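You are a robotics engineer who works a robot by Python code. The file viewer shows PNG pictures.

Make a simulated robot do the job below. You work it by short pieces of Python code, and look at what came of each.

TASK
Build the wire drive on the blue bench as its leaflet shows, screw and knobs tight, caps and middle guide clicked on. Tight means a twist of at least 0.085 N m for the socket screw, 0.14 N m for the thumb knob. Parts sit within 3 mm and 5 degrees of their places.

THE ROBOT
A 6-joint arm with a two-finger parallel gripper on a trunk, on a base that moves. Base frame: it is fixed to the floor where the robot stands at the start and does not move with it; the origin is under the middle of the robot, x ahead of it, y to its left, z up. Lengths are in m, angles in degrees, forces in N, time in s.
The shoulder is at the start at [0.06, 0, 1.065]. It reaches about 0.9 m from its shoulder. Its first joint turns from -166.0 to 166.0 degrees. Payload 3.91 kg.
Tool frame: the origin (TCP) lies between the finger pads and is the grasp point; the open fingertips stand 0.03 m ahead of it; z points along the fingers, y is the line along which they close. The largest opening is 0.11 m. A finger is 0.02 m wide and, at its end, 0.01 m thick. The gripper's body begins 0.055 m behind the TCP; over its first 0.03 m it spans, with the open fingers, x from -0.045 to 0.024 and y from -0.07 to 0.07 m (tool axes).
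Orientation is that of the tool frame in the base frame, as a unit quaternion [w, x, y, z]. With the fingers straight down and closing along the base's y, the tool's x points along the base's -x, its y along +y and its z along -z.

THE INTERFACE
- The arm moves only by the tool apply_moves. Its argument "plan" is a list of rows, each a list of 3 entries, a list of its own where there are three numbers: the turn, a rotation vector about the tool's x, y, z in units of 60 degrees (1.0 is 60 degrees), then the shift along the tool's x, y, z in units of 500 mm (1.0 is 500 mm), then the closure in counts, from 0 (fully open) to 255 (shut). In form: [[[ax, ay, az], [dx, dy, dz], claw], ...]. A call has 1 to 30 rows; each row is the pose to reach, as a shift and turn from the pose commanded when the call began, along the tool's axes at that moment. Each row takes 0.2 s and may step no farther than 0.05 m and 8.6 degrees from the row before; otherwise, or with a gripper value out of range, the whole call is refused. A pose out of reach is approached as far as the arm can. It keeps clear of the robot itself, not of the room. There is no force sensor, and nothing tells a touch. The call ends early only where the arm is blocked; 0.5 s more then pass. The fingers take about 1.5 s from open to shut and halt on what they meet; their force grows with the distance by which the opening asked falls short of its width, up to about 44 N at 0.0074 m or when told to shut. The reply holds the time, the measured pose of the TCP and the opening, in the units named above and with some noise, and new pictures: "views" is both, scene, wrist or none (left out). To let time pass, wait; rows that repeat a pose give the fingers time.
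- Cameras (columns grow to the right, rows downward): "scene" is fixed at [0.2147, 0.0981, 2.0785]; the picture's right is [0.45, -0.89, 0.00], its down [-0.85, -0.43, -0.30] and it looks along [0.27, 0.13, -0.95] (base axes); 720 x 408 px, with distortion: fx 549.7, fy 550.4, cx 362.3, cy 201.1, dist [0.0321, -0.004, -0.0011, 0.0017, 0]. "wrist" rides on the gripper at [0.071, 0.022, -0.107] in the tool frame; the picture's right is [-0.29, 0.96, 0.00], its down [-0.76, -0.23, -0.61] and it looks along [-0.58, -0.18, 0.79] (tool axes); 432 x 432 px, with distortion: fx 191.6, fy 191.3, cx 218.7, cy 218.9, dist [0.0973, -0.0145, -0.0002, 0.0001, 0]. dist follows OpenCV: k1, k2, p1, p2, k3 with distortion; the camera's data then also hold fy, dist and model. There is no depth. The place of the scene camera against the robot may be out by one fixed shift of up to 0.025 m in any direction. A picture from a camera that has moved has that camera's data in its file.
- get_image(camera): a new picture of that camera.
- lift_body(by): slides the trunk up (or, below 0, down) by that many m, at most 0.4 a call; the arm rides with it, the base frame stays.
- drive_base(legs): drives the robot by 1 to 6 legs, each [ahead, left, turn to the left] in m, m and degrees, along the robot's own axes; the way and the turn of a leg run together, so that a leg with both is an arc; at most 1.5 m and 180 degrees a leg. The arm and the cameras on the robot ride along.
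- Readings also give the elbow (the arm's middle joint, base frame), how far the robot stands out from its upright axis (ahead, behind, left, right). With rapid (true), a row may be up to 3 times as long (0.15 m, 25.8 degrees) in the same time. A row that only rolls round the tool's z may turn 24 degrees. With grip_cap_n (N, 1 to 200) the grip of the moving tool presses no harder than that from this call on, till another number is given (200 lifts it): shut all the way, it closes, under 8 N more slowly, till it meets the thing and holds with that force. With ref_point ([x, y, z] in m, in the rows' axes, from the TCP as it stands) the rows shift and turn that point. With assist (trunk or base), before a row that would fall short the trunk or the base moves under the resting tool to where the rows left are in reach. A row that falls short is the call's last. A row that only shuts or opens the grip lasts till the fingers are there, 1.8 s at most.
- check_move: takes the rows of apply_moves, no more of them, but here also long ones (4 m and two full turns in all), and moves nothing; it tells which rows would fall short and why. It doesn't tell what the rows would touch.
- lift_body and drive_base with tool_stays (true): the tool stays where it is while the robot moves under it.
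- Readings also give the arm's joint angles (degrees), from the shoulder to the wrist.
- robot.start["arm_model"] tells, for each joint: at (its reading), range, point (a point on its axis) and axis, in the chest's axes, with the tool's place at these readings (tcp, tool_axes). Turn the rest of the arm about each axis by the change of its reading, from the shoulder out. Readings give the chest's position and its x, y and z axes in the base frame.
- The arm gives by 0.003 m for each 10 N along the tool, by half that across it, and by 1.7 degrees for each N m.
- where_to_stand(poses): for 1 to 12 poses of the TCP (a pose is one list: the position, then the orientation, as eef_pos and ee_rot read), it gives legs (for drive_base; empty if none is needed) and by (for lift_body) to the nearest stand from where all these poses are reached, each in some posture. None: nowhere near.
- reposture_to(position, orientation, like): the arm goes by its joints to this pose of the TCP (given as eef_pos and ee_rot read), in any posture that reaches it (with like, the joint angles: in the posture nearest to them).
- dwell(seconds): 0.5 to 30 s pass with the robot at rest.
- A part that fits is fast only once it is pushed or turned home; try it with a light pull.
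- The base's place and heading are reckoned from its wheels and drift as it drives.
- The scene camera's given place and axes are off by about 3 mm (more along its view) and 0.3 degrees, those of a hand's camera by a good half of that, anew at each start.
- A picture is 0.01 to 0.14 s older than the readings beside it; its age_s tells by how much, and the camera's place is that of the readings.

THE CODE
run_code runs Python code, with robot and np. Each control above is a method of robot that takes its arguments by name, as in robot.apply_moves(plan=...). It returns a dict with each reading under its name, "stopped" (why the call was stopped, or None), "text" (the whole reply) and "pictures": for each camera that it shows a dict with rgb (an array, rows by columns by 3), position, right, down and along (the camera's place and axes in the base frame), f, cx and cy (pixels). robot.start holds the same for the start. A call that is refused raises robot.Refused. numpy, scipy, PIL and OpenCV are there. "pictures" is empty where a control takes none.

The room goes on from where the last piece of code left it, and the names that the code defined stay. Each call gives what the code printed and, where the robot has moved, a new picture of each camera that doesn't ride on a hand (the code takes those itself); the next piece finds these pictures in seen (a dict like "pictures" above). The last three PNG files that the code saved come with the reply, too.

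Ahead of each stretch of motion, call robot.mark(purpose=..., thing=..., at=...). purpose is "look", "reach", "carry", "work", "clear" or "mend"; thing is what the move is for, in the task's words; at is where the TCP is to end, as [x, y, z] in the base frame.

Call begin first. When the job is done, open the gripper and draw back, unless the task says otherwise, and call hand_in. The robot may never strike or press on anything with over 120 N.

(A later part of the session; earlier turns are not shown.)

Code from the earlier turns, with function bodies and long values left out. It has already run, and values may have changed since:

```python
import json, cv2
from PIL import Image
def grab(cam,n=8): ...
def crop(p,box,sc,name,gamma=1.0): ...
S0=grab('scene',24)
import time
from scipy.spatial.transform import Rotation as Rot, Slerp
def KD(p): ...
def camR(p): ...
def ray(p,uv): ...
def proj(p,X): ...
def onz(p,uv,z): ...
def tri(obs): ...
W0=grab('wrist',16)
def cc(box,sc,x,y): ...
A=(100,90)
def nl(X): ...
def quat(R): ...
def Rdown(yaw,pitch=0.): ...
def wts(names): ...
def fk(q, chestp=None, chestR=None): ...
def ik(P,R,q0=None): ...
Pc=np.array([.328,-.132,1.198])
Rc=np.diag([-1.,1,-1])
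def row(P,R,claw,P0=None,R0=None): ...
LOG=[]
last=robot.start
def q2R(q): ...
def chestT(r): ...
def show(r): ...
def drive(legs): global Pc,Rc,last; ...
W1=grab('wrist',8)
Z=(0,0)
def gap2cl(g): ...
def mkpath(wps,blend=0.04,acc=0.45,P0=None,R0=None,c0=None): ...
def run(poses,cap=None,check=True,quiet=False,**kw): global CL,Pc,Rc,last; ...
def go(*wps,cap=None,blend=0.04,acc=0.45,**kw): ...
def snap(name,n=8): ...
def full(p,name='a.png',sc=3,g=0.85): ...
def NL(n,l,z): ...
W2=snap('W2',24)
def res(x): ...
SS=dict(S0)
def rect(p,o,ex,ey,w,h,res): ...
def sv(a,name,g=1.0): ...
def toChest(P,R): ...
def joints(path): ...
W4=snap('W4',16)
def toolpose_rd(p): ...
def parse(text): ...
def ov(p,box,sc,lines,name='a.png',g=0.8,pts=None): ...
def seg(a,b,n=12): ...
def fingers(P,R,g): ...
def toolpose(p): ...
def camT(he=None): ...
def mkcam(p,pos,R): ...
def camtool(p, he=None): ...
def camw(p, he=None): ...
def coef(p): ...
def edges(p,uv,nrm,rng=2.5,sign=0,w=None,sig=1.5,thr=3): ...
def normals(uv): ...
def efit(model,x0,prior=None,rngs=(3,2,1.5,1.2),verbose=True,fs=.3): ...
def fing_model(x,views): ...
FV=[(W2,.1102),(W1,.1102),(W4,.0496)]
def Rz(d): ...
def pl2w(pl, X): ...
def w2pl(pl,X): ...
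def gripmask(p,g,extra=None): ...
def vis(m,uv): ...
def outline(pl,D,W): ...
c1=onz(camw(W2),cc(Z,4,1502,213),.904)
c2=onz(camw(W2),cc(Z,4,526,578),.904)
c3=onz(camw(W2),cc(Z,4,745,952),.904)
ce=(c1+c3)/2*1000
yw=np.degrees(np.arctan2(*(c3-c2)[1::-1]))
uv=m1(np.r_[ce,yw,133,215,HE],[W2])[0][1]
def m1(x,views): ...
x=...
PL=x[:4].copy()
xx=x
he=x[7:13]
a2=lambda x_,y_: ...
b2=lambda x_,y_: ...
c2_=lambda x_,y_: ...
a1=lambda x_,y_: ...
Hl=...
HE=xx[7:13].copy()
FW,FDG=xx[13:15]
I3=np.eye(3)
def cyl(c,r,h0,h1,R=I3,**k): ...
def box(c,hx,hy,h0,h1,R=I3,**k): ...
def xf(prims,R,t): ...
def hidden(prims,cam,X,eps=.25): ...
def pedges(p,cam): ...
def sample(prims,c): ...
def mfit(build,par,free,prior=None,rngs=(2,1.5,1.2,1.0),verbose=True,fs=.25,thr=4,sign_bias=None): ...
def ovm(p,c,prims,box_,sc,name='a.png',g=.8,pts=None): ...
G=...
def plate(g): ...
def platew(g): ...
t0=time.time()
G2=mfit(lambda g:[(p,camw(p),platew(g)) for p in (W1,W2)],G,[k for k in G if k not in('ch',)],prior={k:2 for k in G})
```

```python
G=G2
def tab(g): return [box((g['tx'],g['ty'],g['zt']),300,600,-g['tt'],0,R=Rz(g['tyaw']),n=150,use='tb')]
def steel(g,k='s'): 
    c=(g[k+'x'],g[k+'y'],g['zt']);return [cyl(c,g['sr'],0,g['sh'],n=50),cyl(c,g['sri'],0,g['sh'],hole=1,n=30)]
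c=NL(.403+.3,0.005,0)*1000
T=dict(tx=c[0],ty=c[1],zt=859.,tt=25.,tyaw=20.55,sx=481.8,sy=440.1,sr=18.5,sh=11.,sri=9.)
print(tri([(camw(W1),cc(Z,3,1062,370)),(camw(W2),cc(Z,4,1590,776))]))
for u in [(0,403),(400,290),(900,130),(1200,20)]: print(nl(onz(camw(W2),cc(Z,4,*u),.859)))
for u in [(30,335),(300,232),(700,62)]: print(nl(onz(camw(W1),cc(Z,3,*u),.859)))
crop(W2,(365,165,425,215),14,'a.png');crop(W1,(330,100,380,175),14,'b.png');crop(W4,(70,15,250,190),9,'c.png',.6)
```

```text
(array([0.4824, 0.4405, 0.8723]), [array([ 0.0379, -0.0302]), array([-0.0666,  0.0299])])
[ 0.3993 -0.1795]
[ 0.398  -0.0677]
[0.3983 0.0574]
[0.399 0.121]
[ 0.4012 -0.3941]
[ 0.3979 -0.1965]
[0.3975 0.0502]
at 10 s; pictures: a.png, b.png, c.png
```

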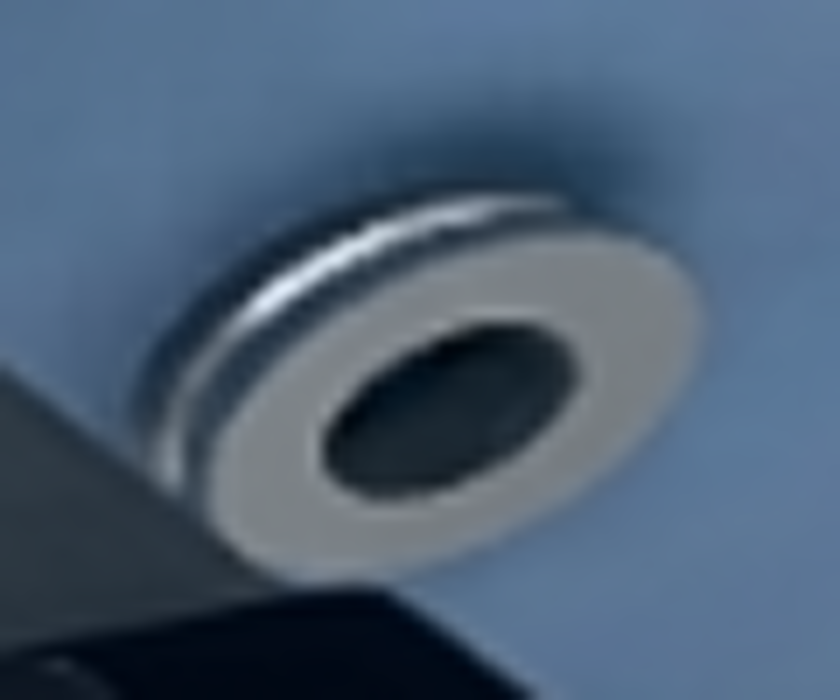

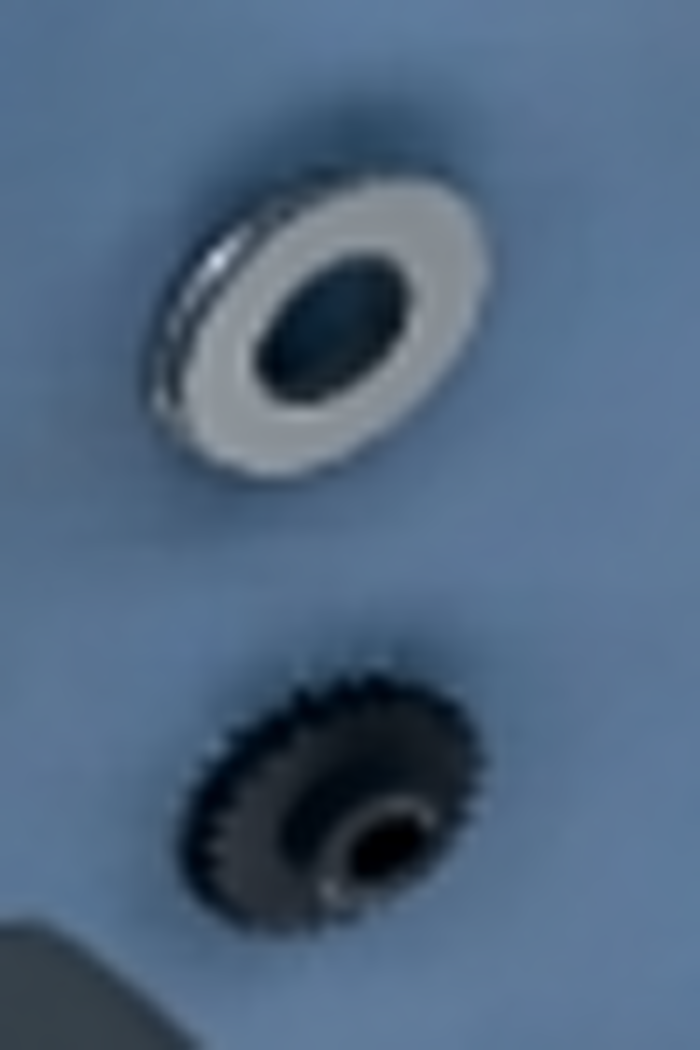

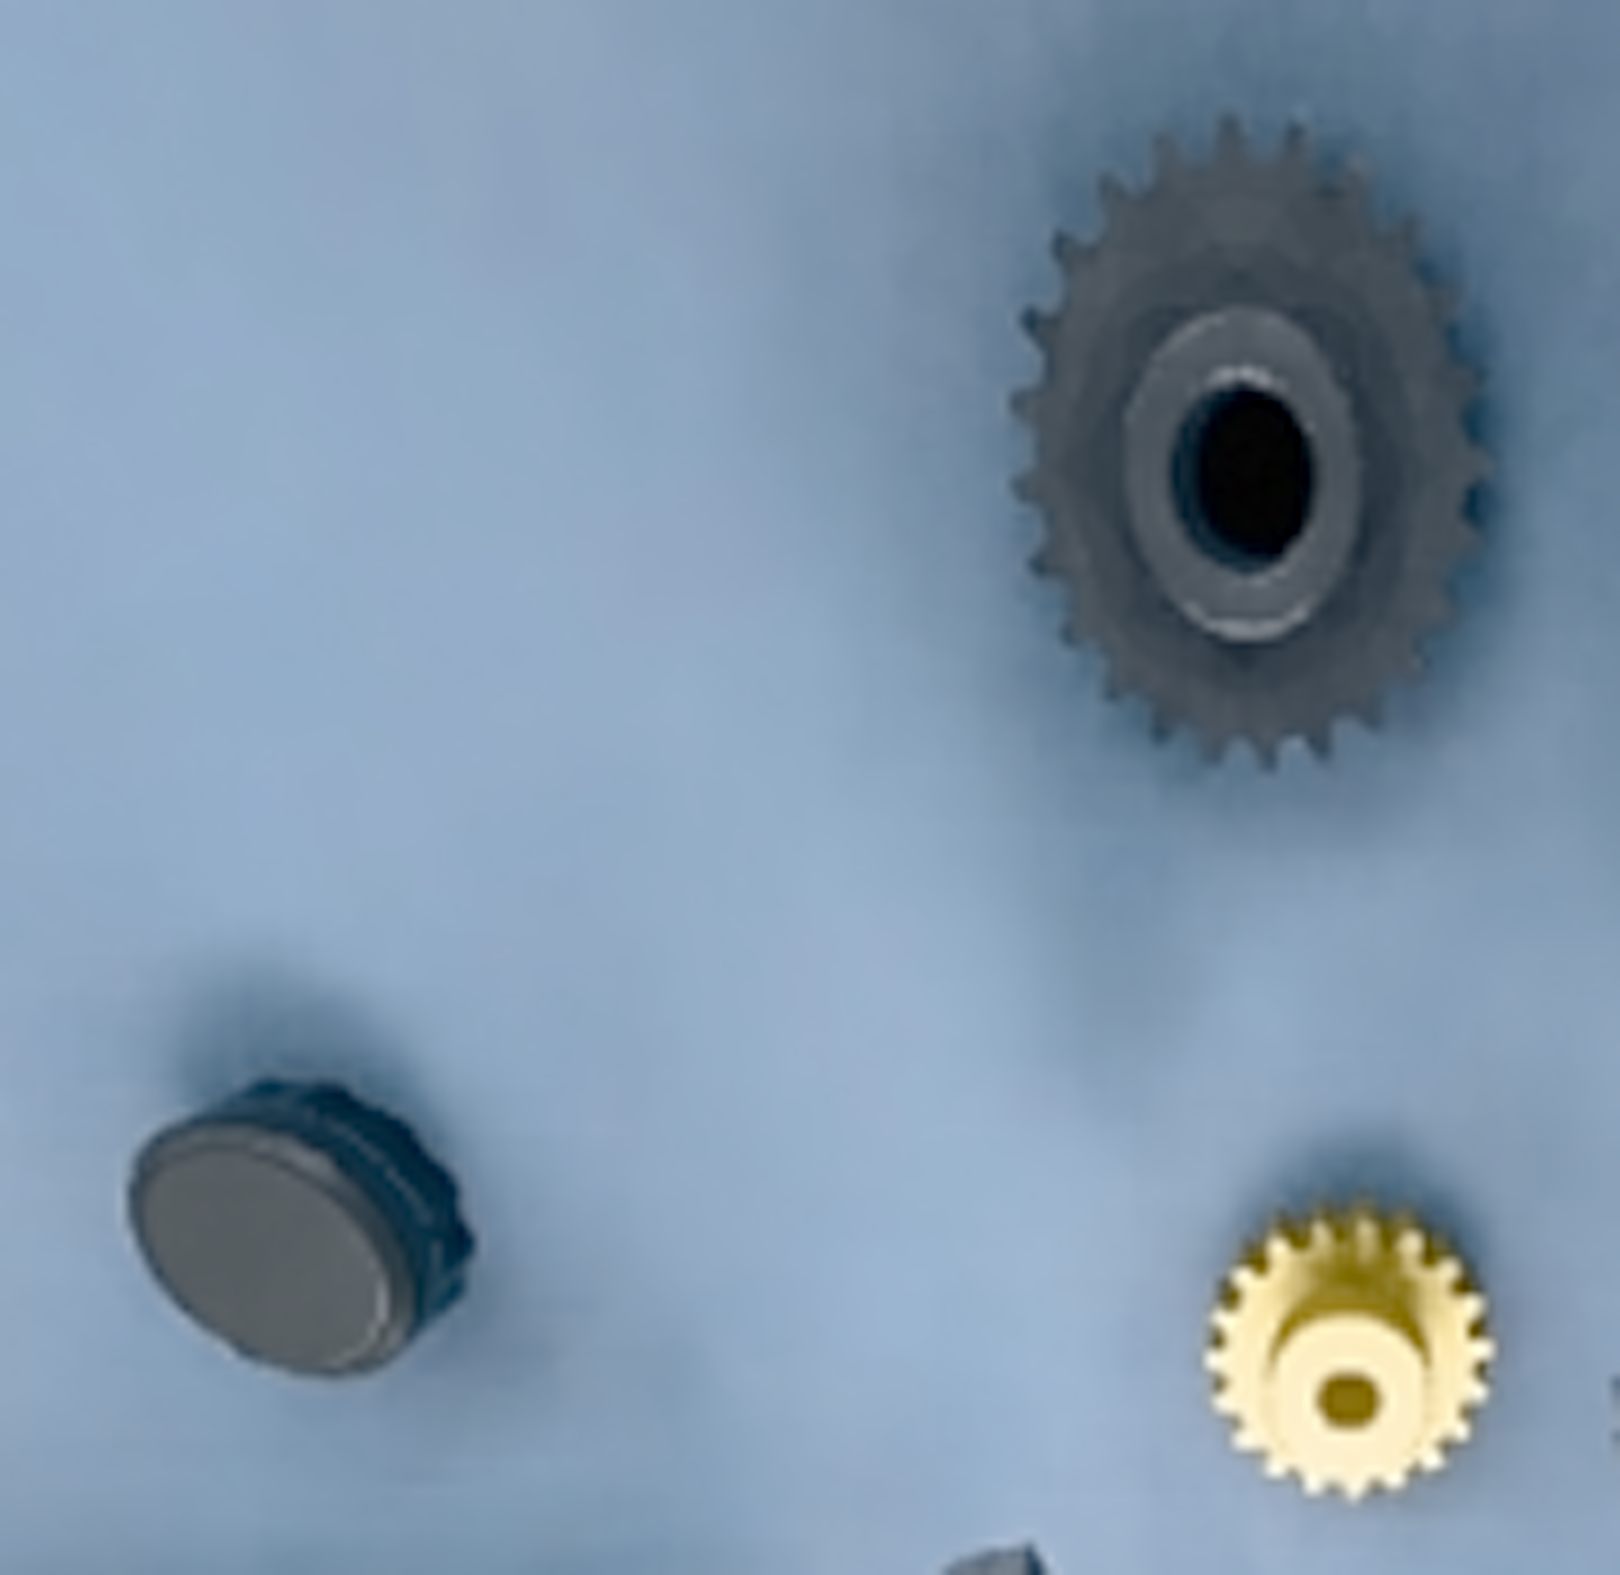

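```python
T.update(zt=860.,sx=482.4,sy=440.5,sh=12.3)
T=mfit(lambda g:[(p,camw(p),steel(g)) for p in (W1,W2)],T,['zt','sx','sy','sr','sh','sri'])
a=ovm(W2,camw(W2),steel(T),(365,165,425,215),14,None)
def pinion(g): return [cyl((0,0),g['pr'],0,g['ph1'],use='',wt=0),cyl((0,0),g['pr']+1.5,0,g['ph1'],use='t',wt=0,ghost=1),cyl((0,0),g['phr'],g['ph1'],g['ph2'],n=40),cyl((0,0),g['pri'],0,g['ph2'],hole=1)]
print(tri([(SS,cc(A,7,528,174)),(camw(W4),cc((70,15),9,1349,1400))]))
for z in (.876,.878,.880,.882): print(z,onz(camw(W4),cc((70,15),9,1349,1400),z))
T.update(px=540.,py=776.,pr=14.,ph1=9.,ph2=19.,phr=8.5,pri=3.2)
X=onz(camw(W4),cc((70,15),9,1349,1400),(T['zt']+T['ph2'])/1000)*1000;T.update(px=X[0],py=X[1])
pw=lambda g:xf(pinion(g),I3,np.array([g['px'],g['py'],g['zt']]))
T=mfit(lambda g:[(W4,camw(W4),pw(g))],T,['px','py','phr','pri','ph1'],thr=2)
b=ovm(W4,camw(W4),pw(T),(195,140,245,190),14,None,g=1.5)
Image.fromarray(np.hstack([a,b])).save('a.png')
```

```text
n 152 mad 0.092 zt=860.87(0.66) sx=482.76(0.18) sy=439.63(0.47) sr=18.21(0.09) sh=11.97(0.49) sri=9.26(0.17)
(array([0.5409, 0.7769, 0.8775]), [array([ 0.01  , -0.0852]), array([-0.0337, -0.2166])])
0.876 [0.5418 0.777  0.876 ]
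0.878 [0.5409 0.7769 0.878 ]
0.88 [0.5401 0.7768 0.88  ]
0.882 [0.5392 0.7767 0.882 ]
n 103 mad 0.113 px=540.39(0.09) py=776.71(0.07) phr=9.25(0.07) pri=3.31(0.11) ph1=10.53(0.61)
at 10 s; pictures: a.png
```

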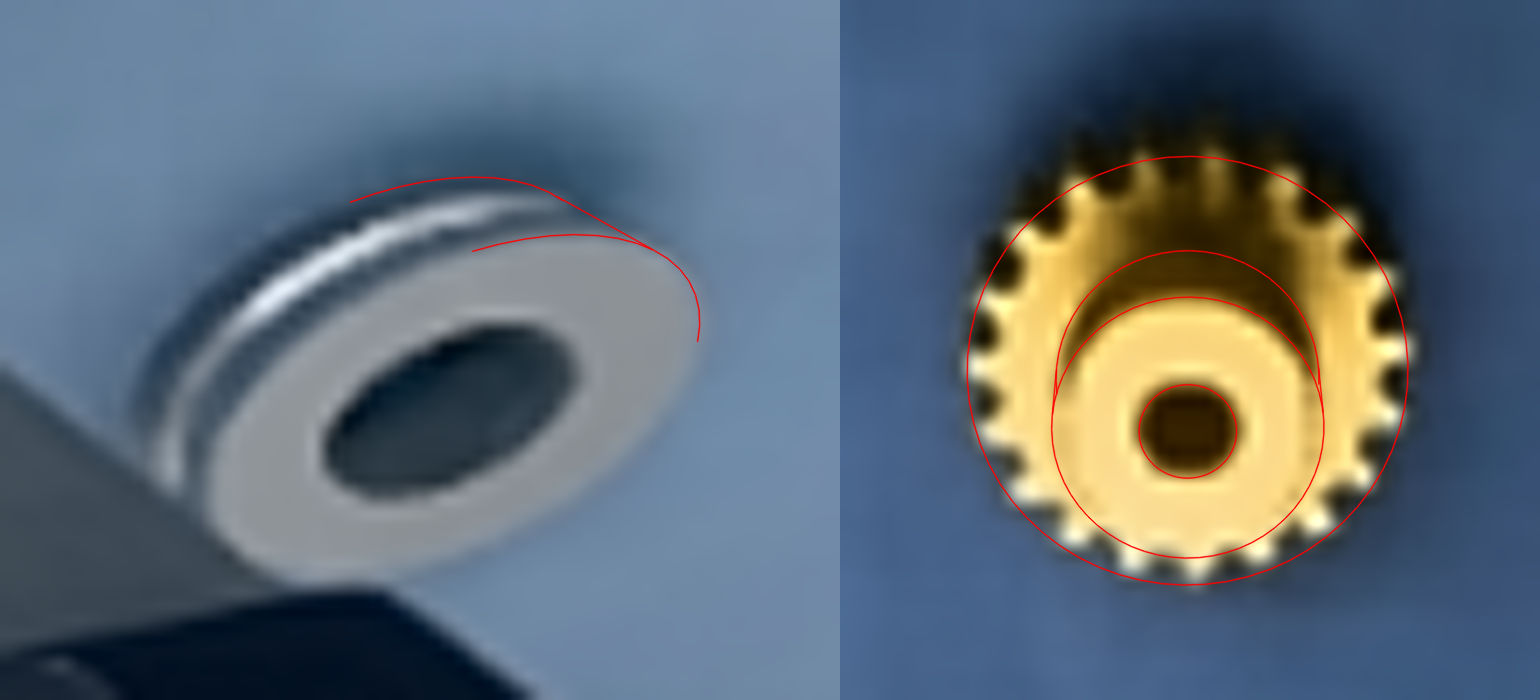

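```python
def state(p=None):
    if p is None: p=robot.get_image(camera='wrist')['pictures']['wrist']
    return toolpose(p)
def err(verbose=True):
    P,R=state();d=P-Pc;dr=Rot.from_matrix(R@Rc.T).as_rotvec(degrees=True)
    if verbose: print('  tcp',(P*1000).round(1),'err mm',(d*1000).round(1),'deg',dr.round(2))
    return d,dr
def comp(P,R,k=1.,kr=1.):
    d,dr=err(False);return np.asarray(P,float)-k*d,Rot.from_rotvec(-kr*dr,degrees=True).as_matrix()@R
def snapm(name,n=12):
    p=snap(name,n);p['gm']=gripmask(p,last['finger_gap']);return p
P,R=comp([.5405,.7768,.912],Rdown(24))
go(dict(P=P,R=R,cl=gap2cl(.028),v=.02));err()
W5=snapm('W5');full(W5,sc=4)
```

```text
t 11.1 stopped None pos [0.5408, 0.7759, 0.9115] gap 0.028 q [-37.6, 75.7, 0.0, 20.5, -0.2, 83.8, 33.8] base [0.1277, 0.1816, 20.4] chest [0.126, 0.1826, 1.0645]
  meas-cmd mm [-0.5 -0.5  0.2] deg [-0.44  0.17  0.02]
  tcp [540.6 775.4 911.7] err mm [-0.7 -1.   0.4] deg [-0.4   0.12  0.06]
at 11 s; pictures: scene, a.png
```

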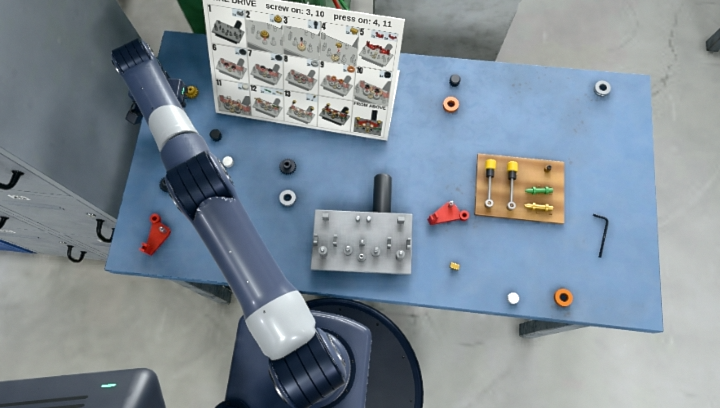

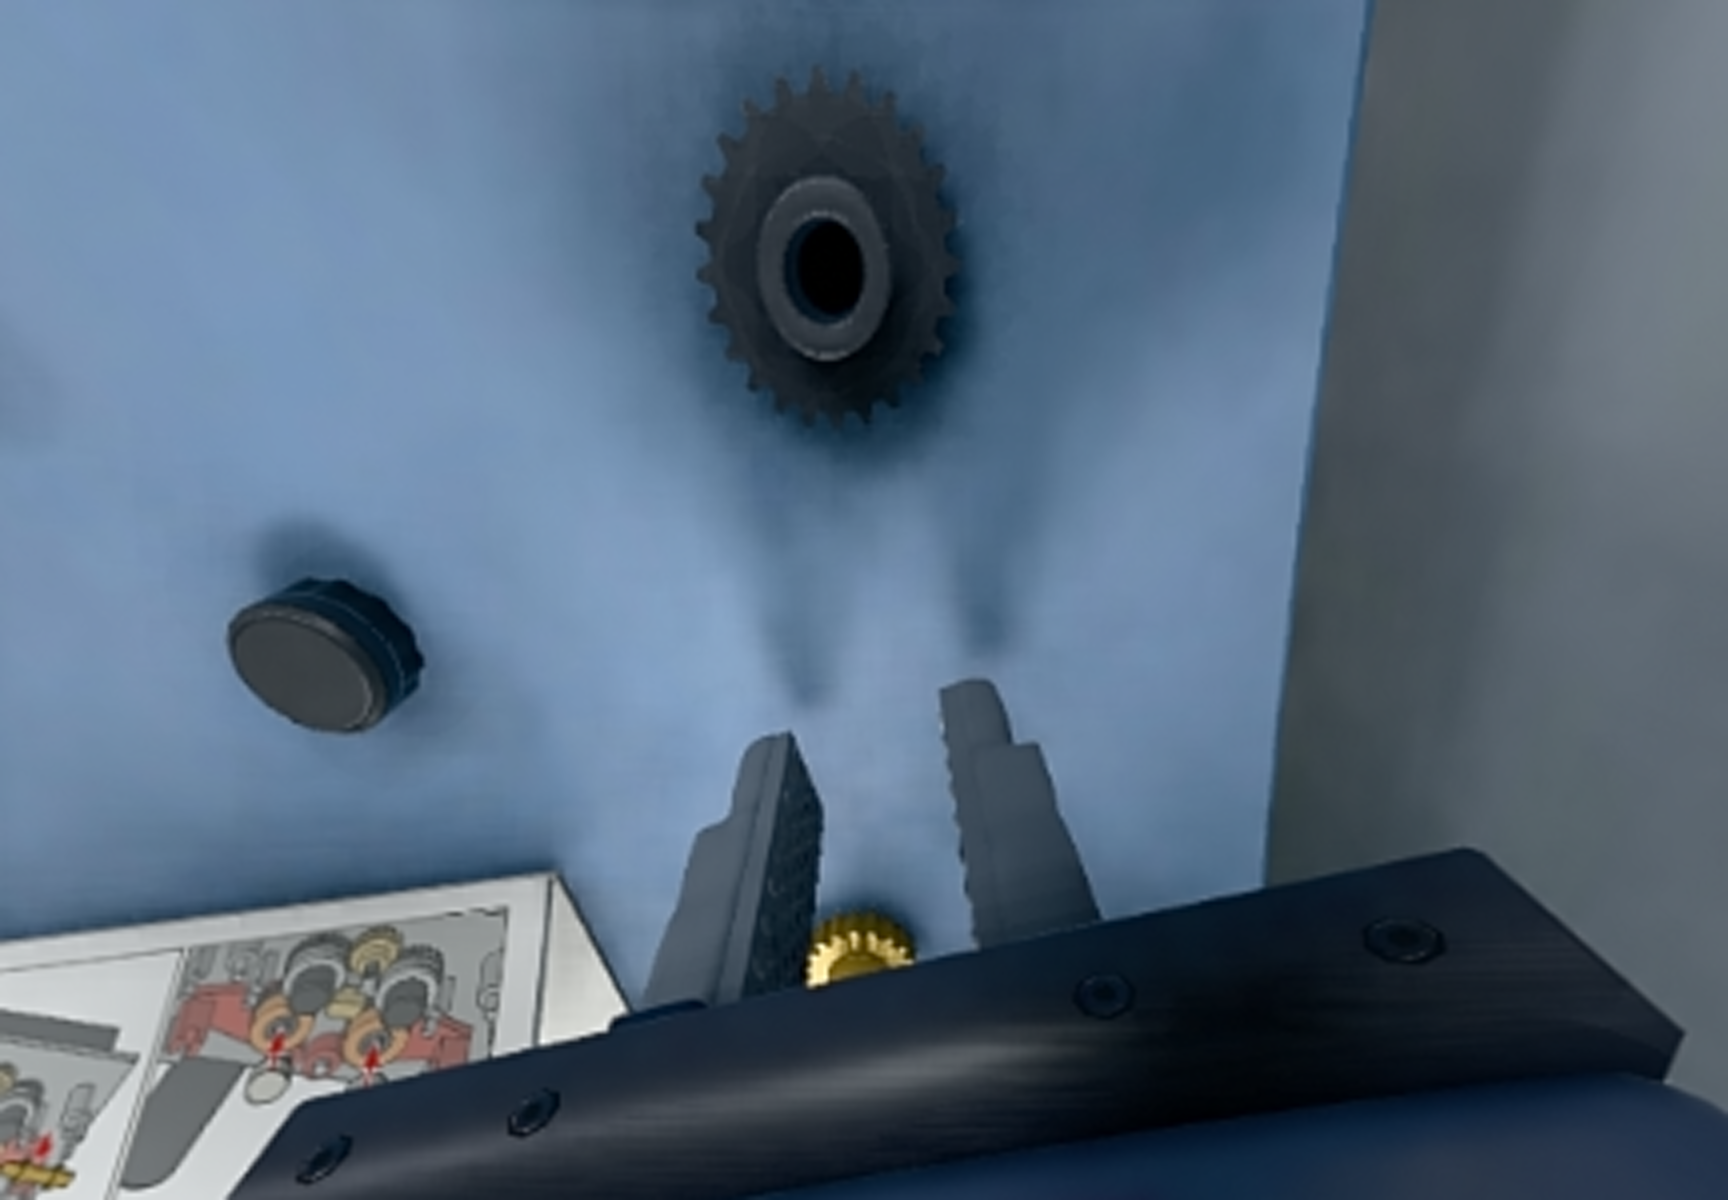

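```python
S1=grab('scene',16);S1['position']=SS['position']
crop(S1,(150,60,240,150),12,'a.png');crop(W5,(185,205,245,255),18,'b.png')
print(LOG[-1][2]);print([ (p[0]*1000).round(1) for p in LOG[-1][1]])
```

```text
time: 11.1
eef_pos: [0.5408, 0.7759, 0.9115]
ee_rot: [0.0, -0.21, 0.978, -0.002]
finger_gap: 0.028
joint angles: [-37.6, 75.7, 0.0, 20.5, -0.2, 83.8, 33.8]
elbow: [0.3673, 0.4962, 1.1814]
joints allow a turn about the tool's z of: [130.0, -200.0]
trunk travel left (down, up): [-0.505, 0.085]
robot x, y, heading: [0.1277, 0.1816, 20.4]
stands out: [0.651, 0.296, 0.471, 0.296]
chest position: [0.126, 0.1826, 1.0645]
chest axes: [[0.9366, 0.3503, -0.0011], [-0.3504, 0.9366, -0.0015], [0.0005, 0.0018, 1.0]]
[array([540.9, 776.1, 936.9]), array([541.2, 776.3, 919.4]), array([541.3, 776.4, 911.3])]
at 11 s; pictures: a.png, b.png
```

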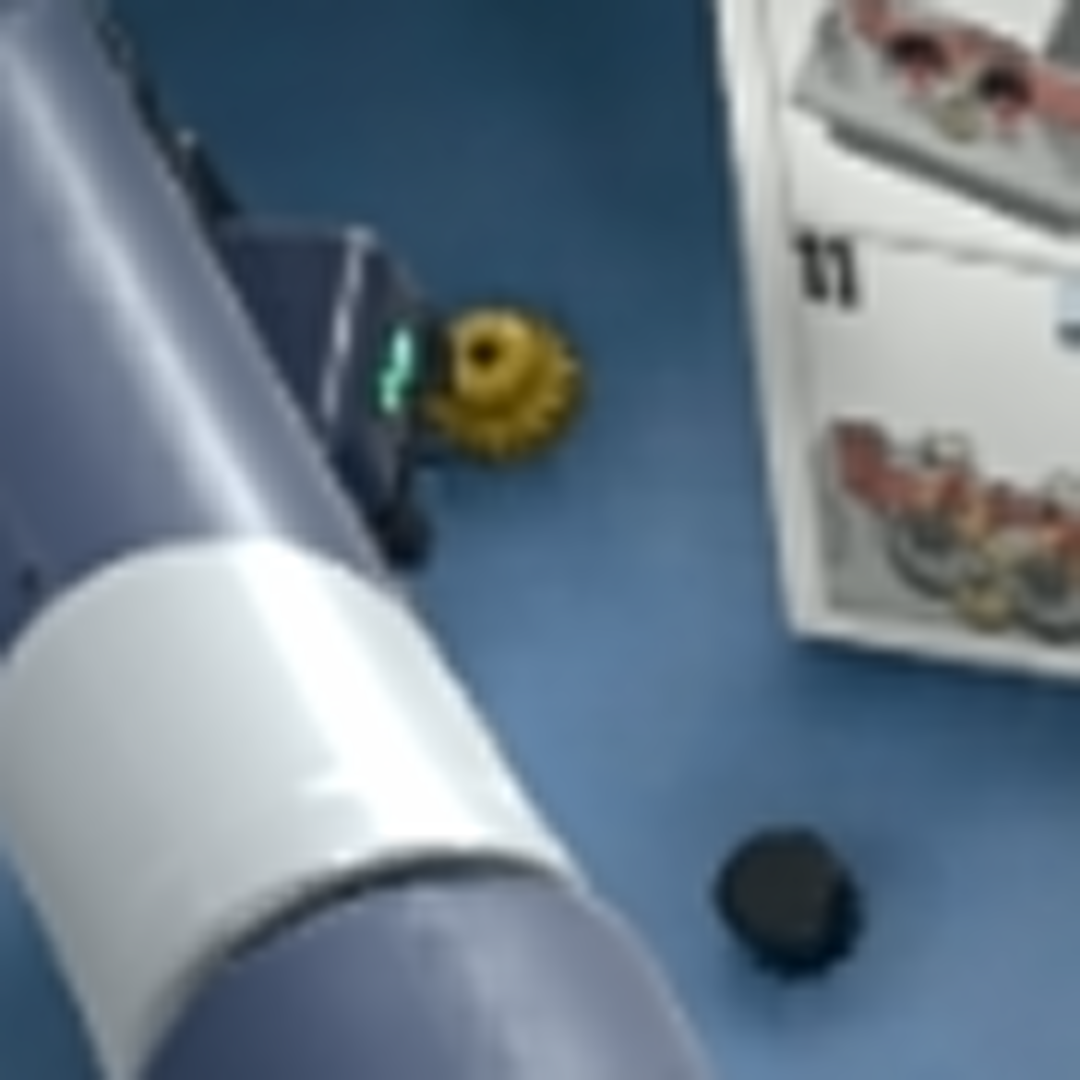

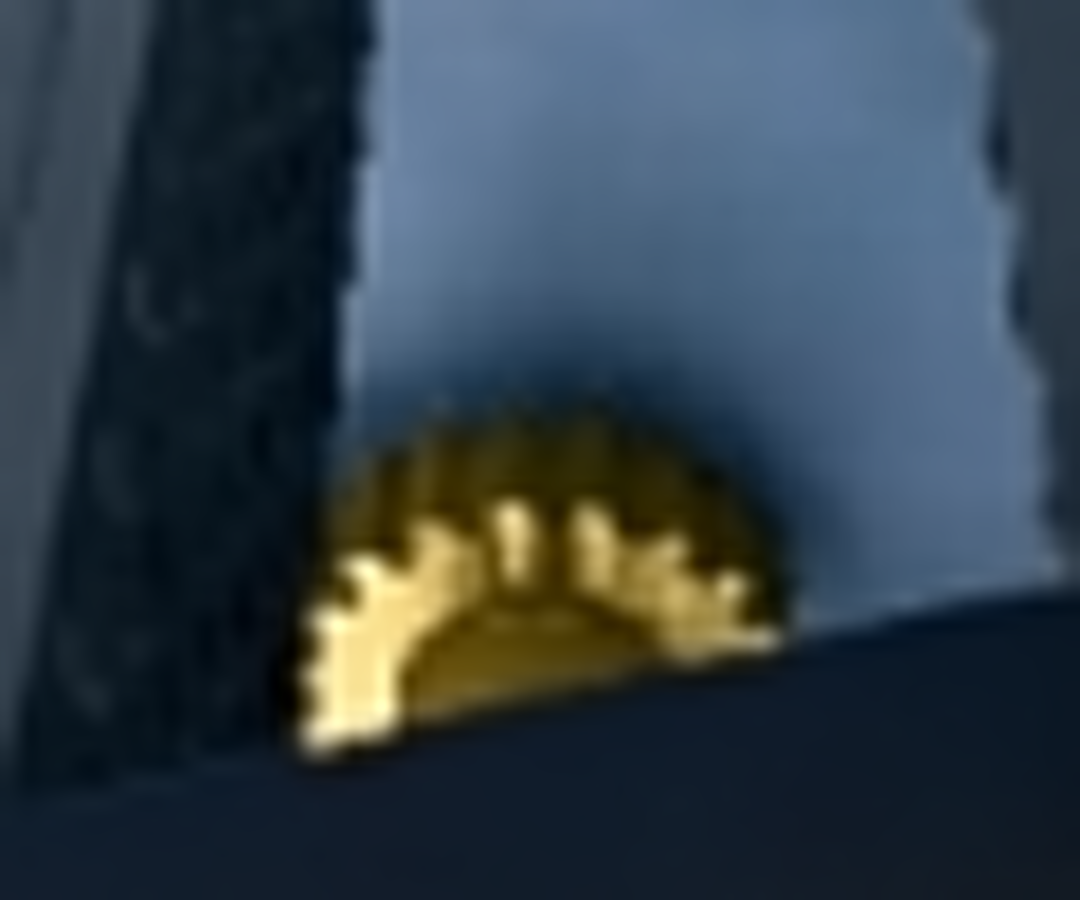

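```python
X=onz(SS,cc((150,60),12,485,352),.8785);X0=onz(SS,cc(A,7,528,174),.8785);print(X,X0,X-X0,nl(X),np.hypot(*(X[:2]-[.1822,.2011])))
def gear(g): return [cyl((0,0),g['gr'],0,g['gh1'],use='',wt=0),cyl((0,0),g['ghr'],g['gh1'],g['gh2'],n=50),cyl((0,0),g['gri'],0,g['gh2'],hole=1,n=40)]
def knob(g): return [cyl((0,0),g['kr0'],0,g['kh0'],n=40,wt=.4),cyl((0,0),g['kr'],g['kh0'],g['kh']-g['kc'],n=50),cyl((0,0),g['kr']-g['kc'],g['kh']-g['kc'],g['kh'],n=40,use='t',wt=.5)]
print(tri([(camw(W4),cc(Z,4,397,614)),(camw(W5),cc(Z,4,302,672))]))
T.update(gx=469.,gy=759.,gr=18.,gh1=9.,gh2=22.,ghr=9.,gri=5.7)
X_=onz(camw(W4),cc(Z,4,832,267),.8825)*1000;T.update(gx=X_[0],gy=X_[1])
at=lambda pr,g,k:xf(pr,I3,np.array([g[k+'x'],g[k+'y'],g['zt']]))
T=mfit(lambda g:[(p,camw(p),at(gear(g),g,'g')) for p in (W4,W5)],T,['gx','gy','gh2','ghr','gri'],thr=2)
T.update(px=X[0]*1000,py=X[1]*1000)
a=ovm(W5,camw(W5),at(gear(T),T,'g'),(165,10,250,115),8,None,g=.6)
b=ovm(dict(W5,gm=W5['gm']*0),camw(W5),pw(T),(185,205,245,265),14,None)
Image.fromarray(np.hstack([a,b])).save('a.png')
```

```text
[0.6143 0.7805 0.8785] [0.5405 0.7762 0.8785] [0.0738 0.0043 0.    ] [0.8489 0.5149] 0.7227737482594869
(array([0.5347, 0.676 , 0.8902]), [array([0.0365, 0.0342]), array([-0.0479, -0.0394])])
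n 174 mad 0.249 gx=468.71(0.06) gy=759.37(0.17) gh2=13.19(3.62) ghr=9.47(0.20) gri=5.72(0.13)
at 11 s; pictures: a.png
```

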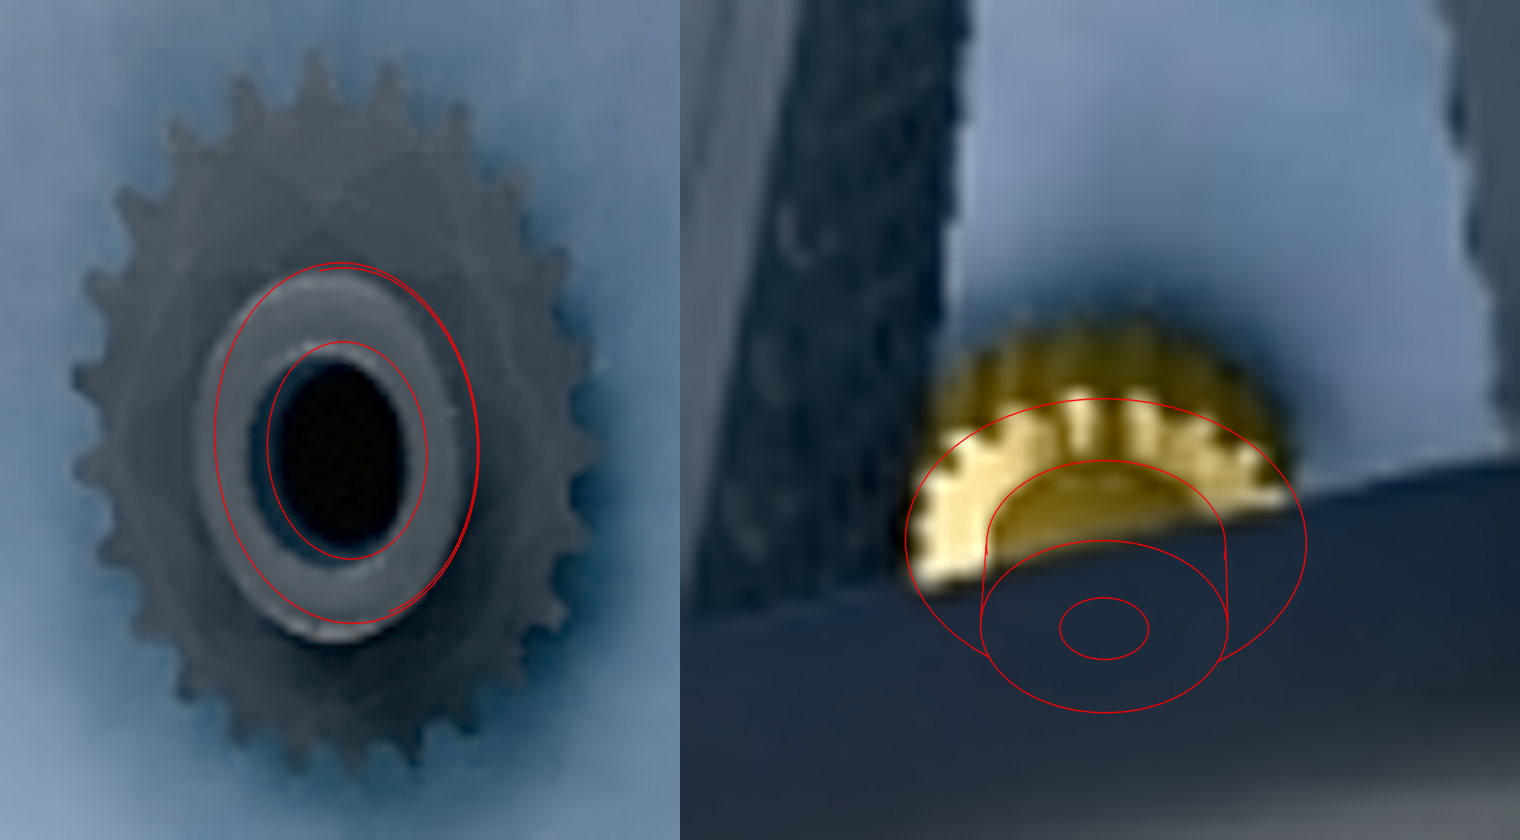

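```python
crop(S0,(0,0,260,320),5,'a.png',.7)
c=camtool(W5)
def onplane(c,uv,ax,val):
    d=ray(c,uv)[0];o=np.asarray(c['position']);return o+d*(val-o[ax])/d[ax]
print(onplane(c,cc(Z,4,1470,848),2,-.055),onplane(c,cc(Z,4,300,1100),2,-.055),onplane(c,cc(Z,4,1685,1033),0,.024))
crop(W5,(0,150,432,432),4,'b.png',.5)
print(nl(onz(camw(W5),cc(Z,4,553,874),.8605)),nl(onz(camw(W5),cc(Z,4,630,1010),.8605)),nl(onz(camw(W5),cc(Z,4,1268,870),.8605)))
print(nl(onz(SS,(216,113),.8605)),onz(SS,(203,0),1.08),nl(onz(SS,(203,0),1.08)))
```

```text
[ 0.0213  0.0561 -0.055 ] [ 0.0219 -0.0571 -0.055 ] [ 0.024   0.0546 -0.0761]
[0.8052 0.4439] [0.8572 0.4416] [0.8454 0.6222]
[0.8011 0.447 ] [0.7381 0.7539 1.08  ] [0.9554 0.4466]
at 11 s; pictures: a.png, b.png
```

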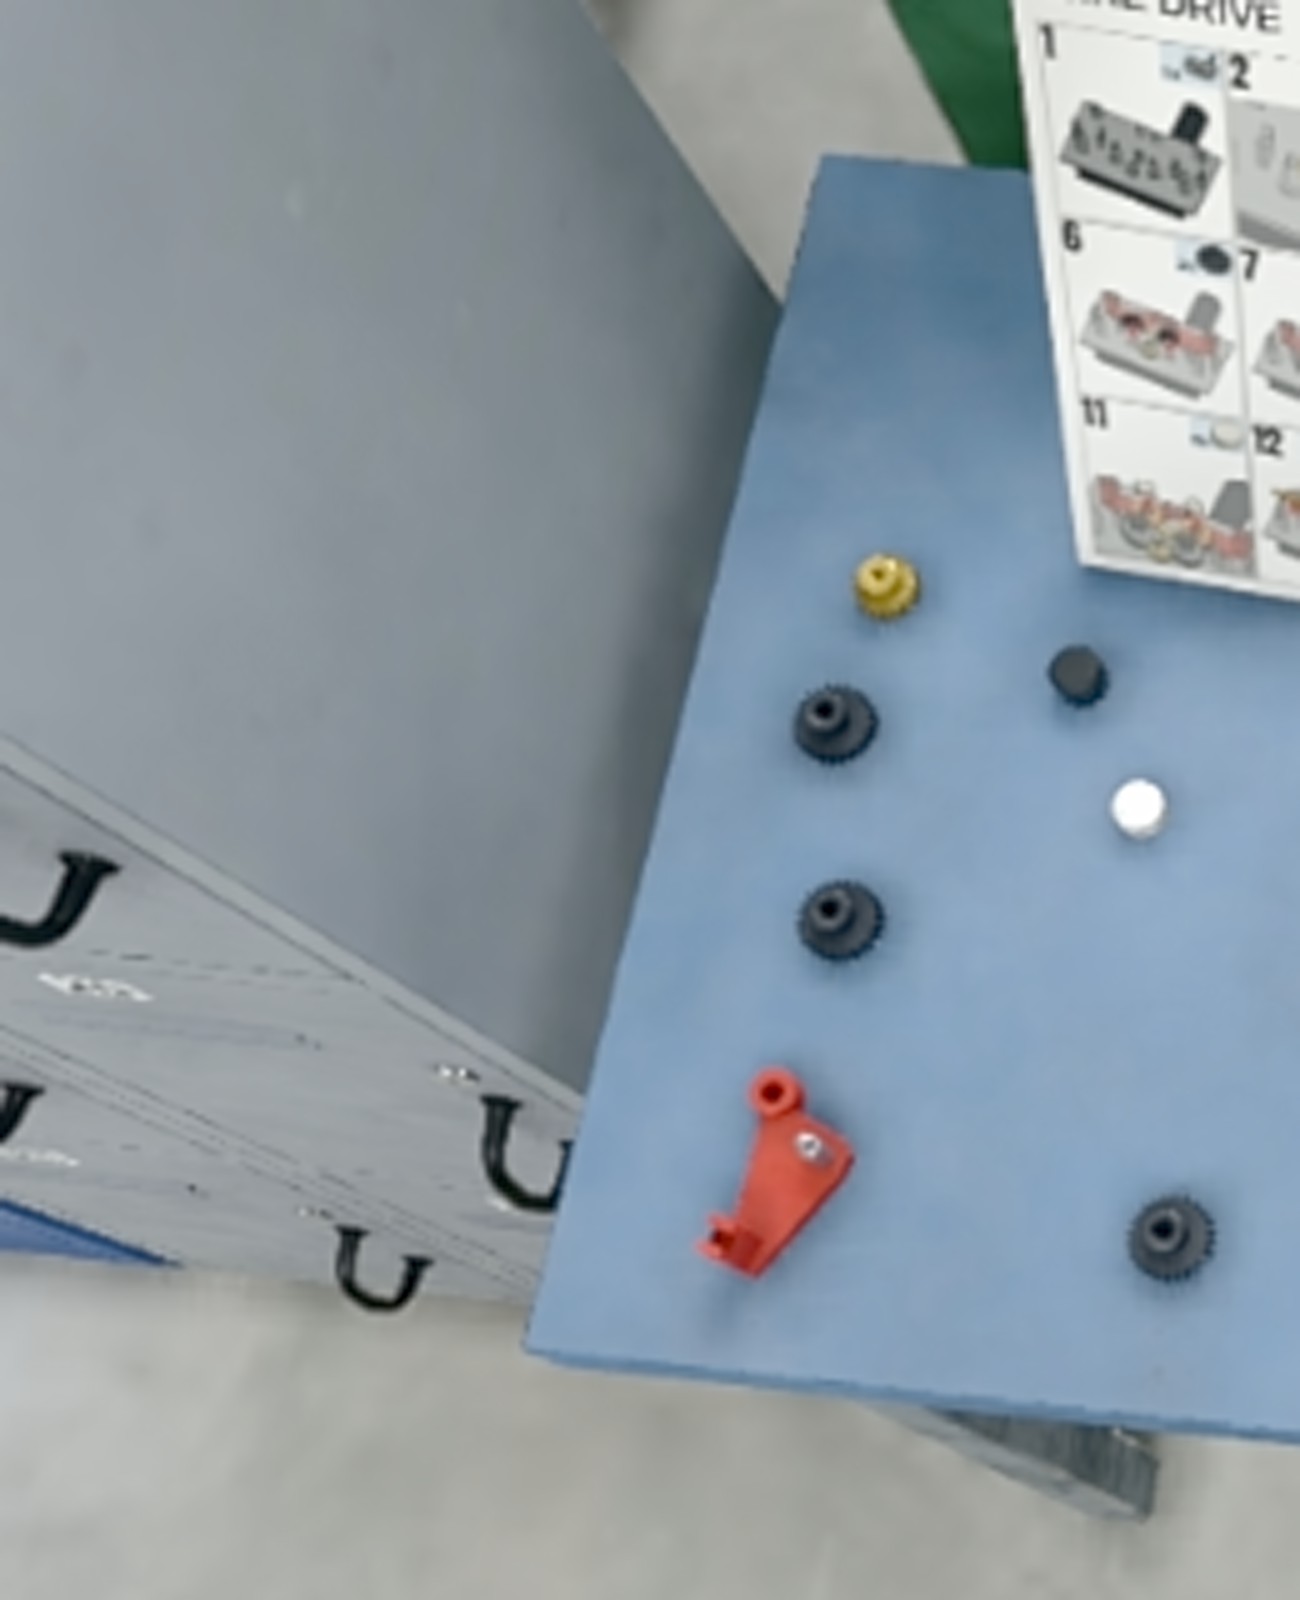

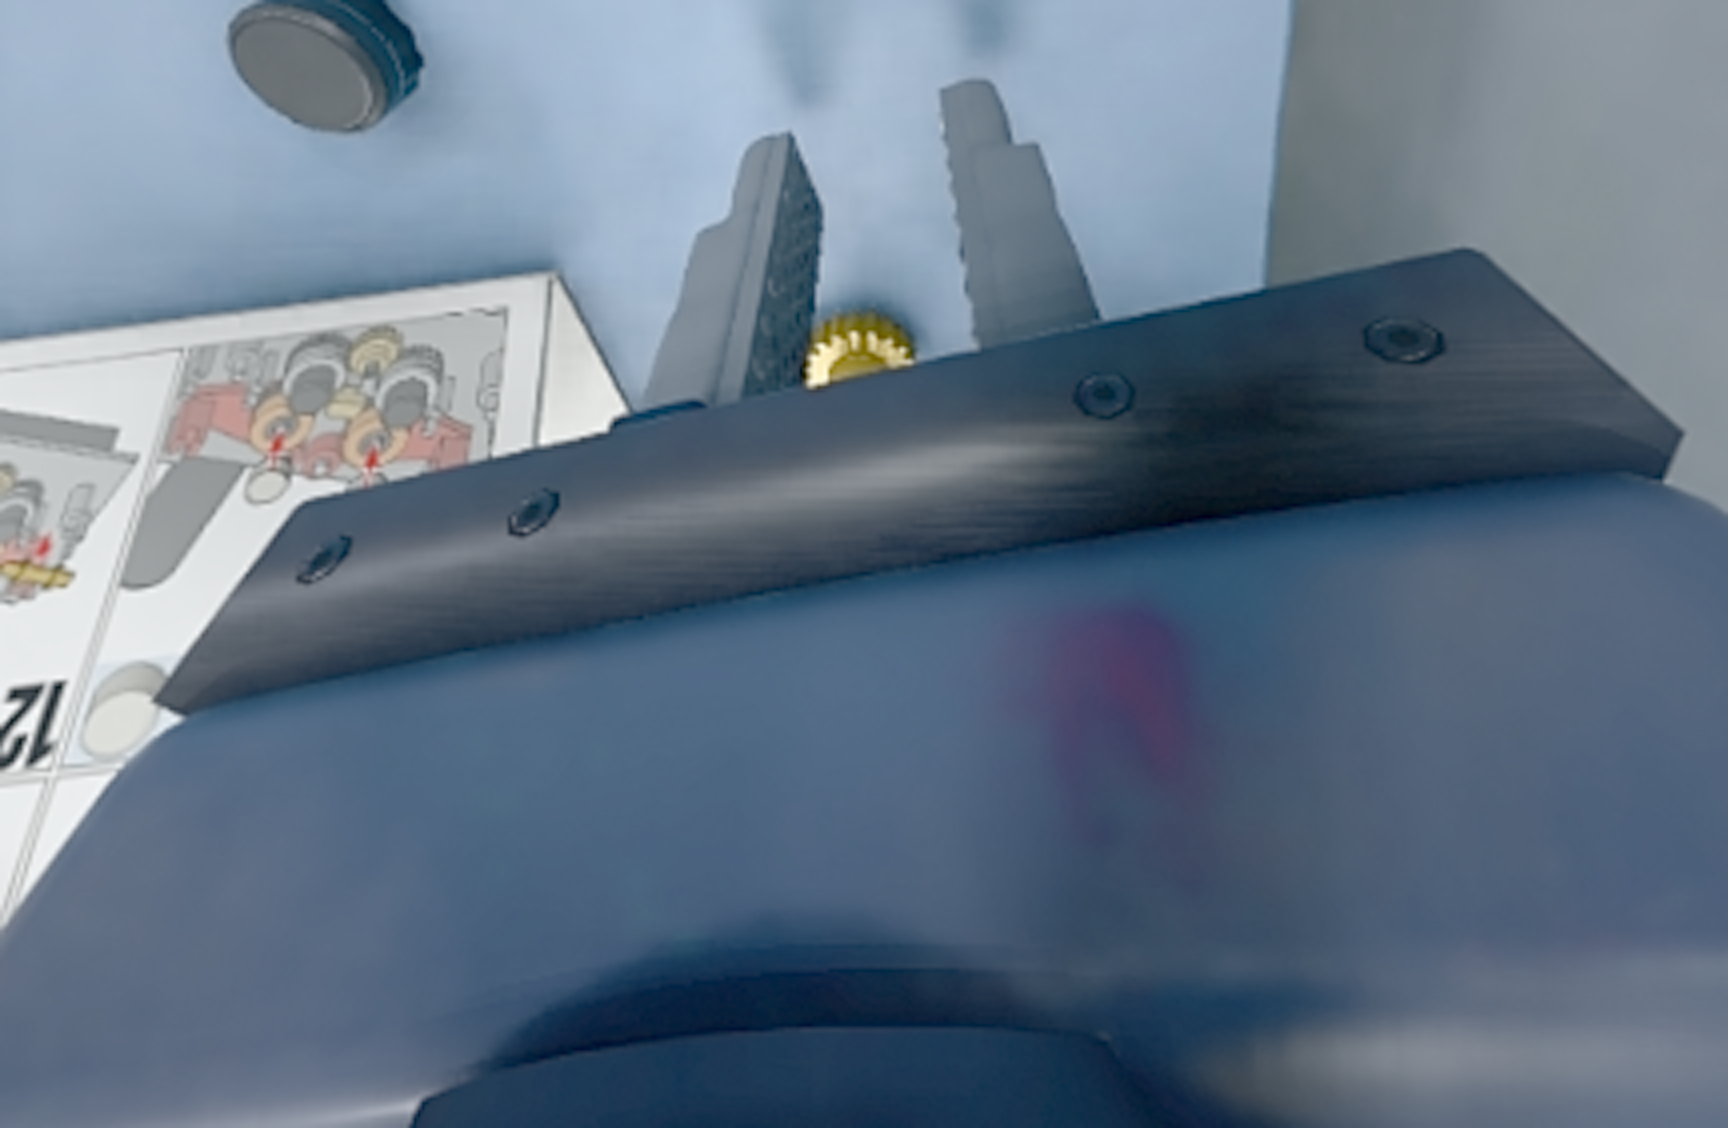

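```python
# locker corner estimate
f1=onz(SS,cc(Z,5,180,1265),0);f2=onz(SS,cc(Z,5,535,1310),0);print('locker front',nl(f1),nl(f2))
for z in (0,.3,.6): print(z,nl(onz(SS,cc(Z,5,585,1098),z)))
def drive_stay(legs):
    global last
    r=robot.drive_base(legs=legs,tool_stays=True);last=r;LOG.append(('drive',legs,r['text']));show(r);return r
robot.mark(purpose='mend',thing='brass pinion',at=[0.6143,0.7805,0.902])
drive_stay([[0.,0.095,0.]]);err()
W6=snapm('W6',6);full(W6,sc=3)
```

```text
locker front [0.5452 1.3133] [0.5396 1.0393]
0 [0.7069 1.0418]
0.3 [0.6398 0.8953]
0.6 [0.5727 0.7488]
t 14.0 stopped None pos [0.5413, 0.7739, 0.9125] gap 0.028 q [-30.6, 63.9, 0.0, 44.5, -0.2, 71.6, 26.9] base [0.0934, 0.268, 20.4] chest [0.0937, 0.2689, 1.0652]
  tcp [540.9 774.4 912.3] err mm [-0.4 -2.   1. ] deg [-0.46 -0.07  0.06]
at 14 s; pictures: scene, a.png
```

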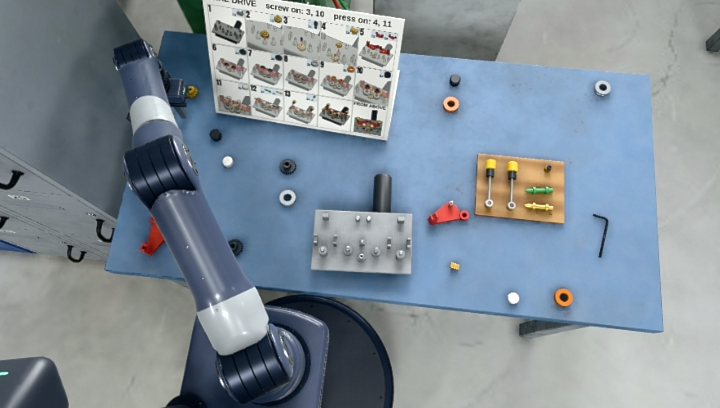

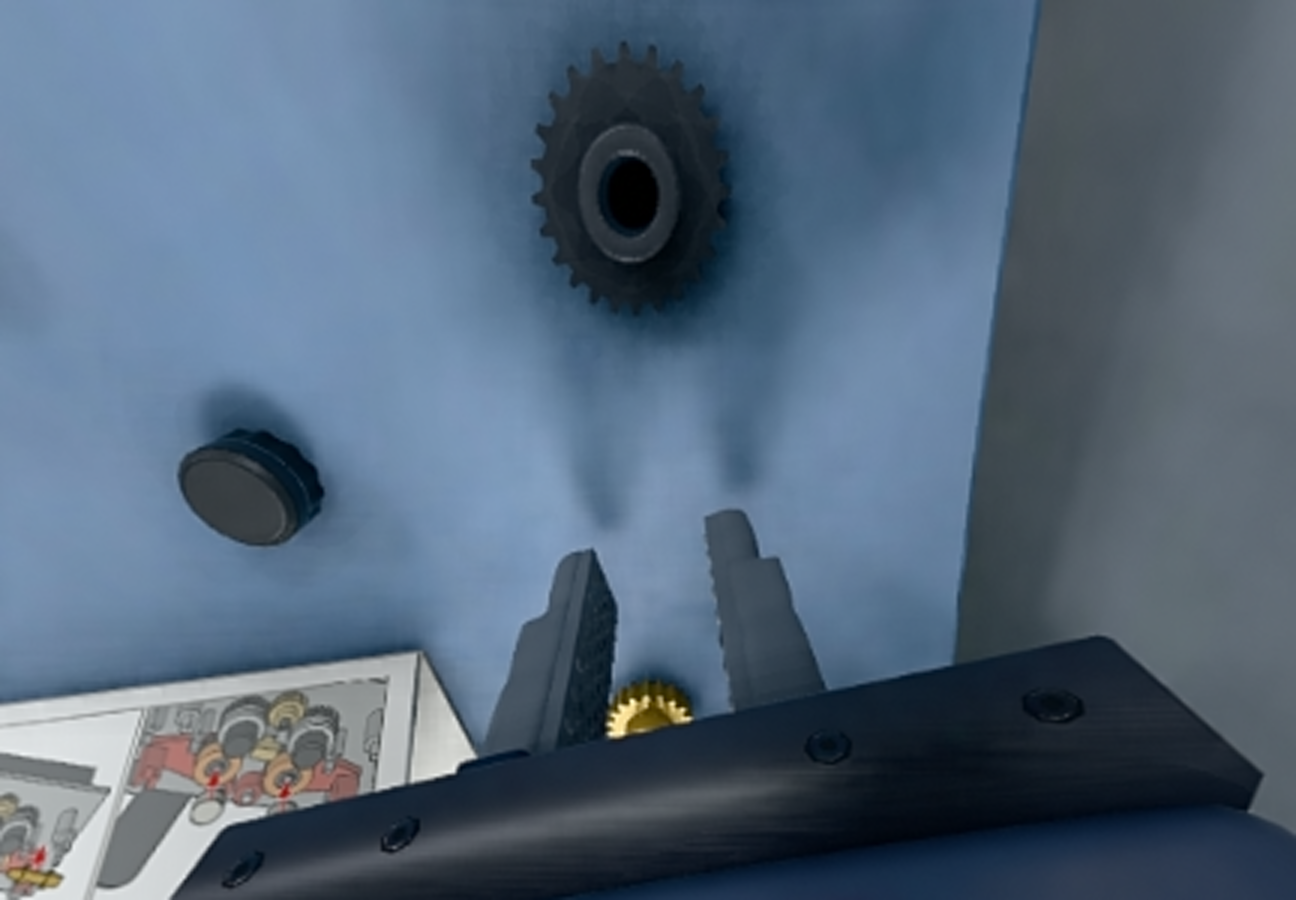

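```python
print(nl(onz(camw(W6),cc(Z,3,421,652),.8605)))
go(dict(P=[.575,.779,.926],R=Rdown(20),cl=gap2cl(.032)),dict(P=[.6135,.7795,.921],R=Rdown(17),cl=gap2cl(.032),v=.025));err()
W7=snapm('W7');full(W7,sc=4)
```

```text
[0.8049 0.445 ]
t 15.5 stopped None pos [0.6134, 0.7785, 0.923] gap 0.0318 q [-26.0, 74.8, 0.0, 20.4, -0.2, 85.3, 29.3] base [0.0935, 0.2678, 20.4] chest [0.094, 0.2688, 1.0652]
  meas-cmd mm [-0.1 -1.   2. ] deg [-0.62  0.26  0.36]
  tcp [613.7 779.  922.8] err mm [ 0.2 -0.5  1.8] deg [-0.57  0.25  0.3 ]
at 16 s; pictures: scene, a.png
```

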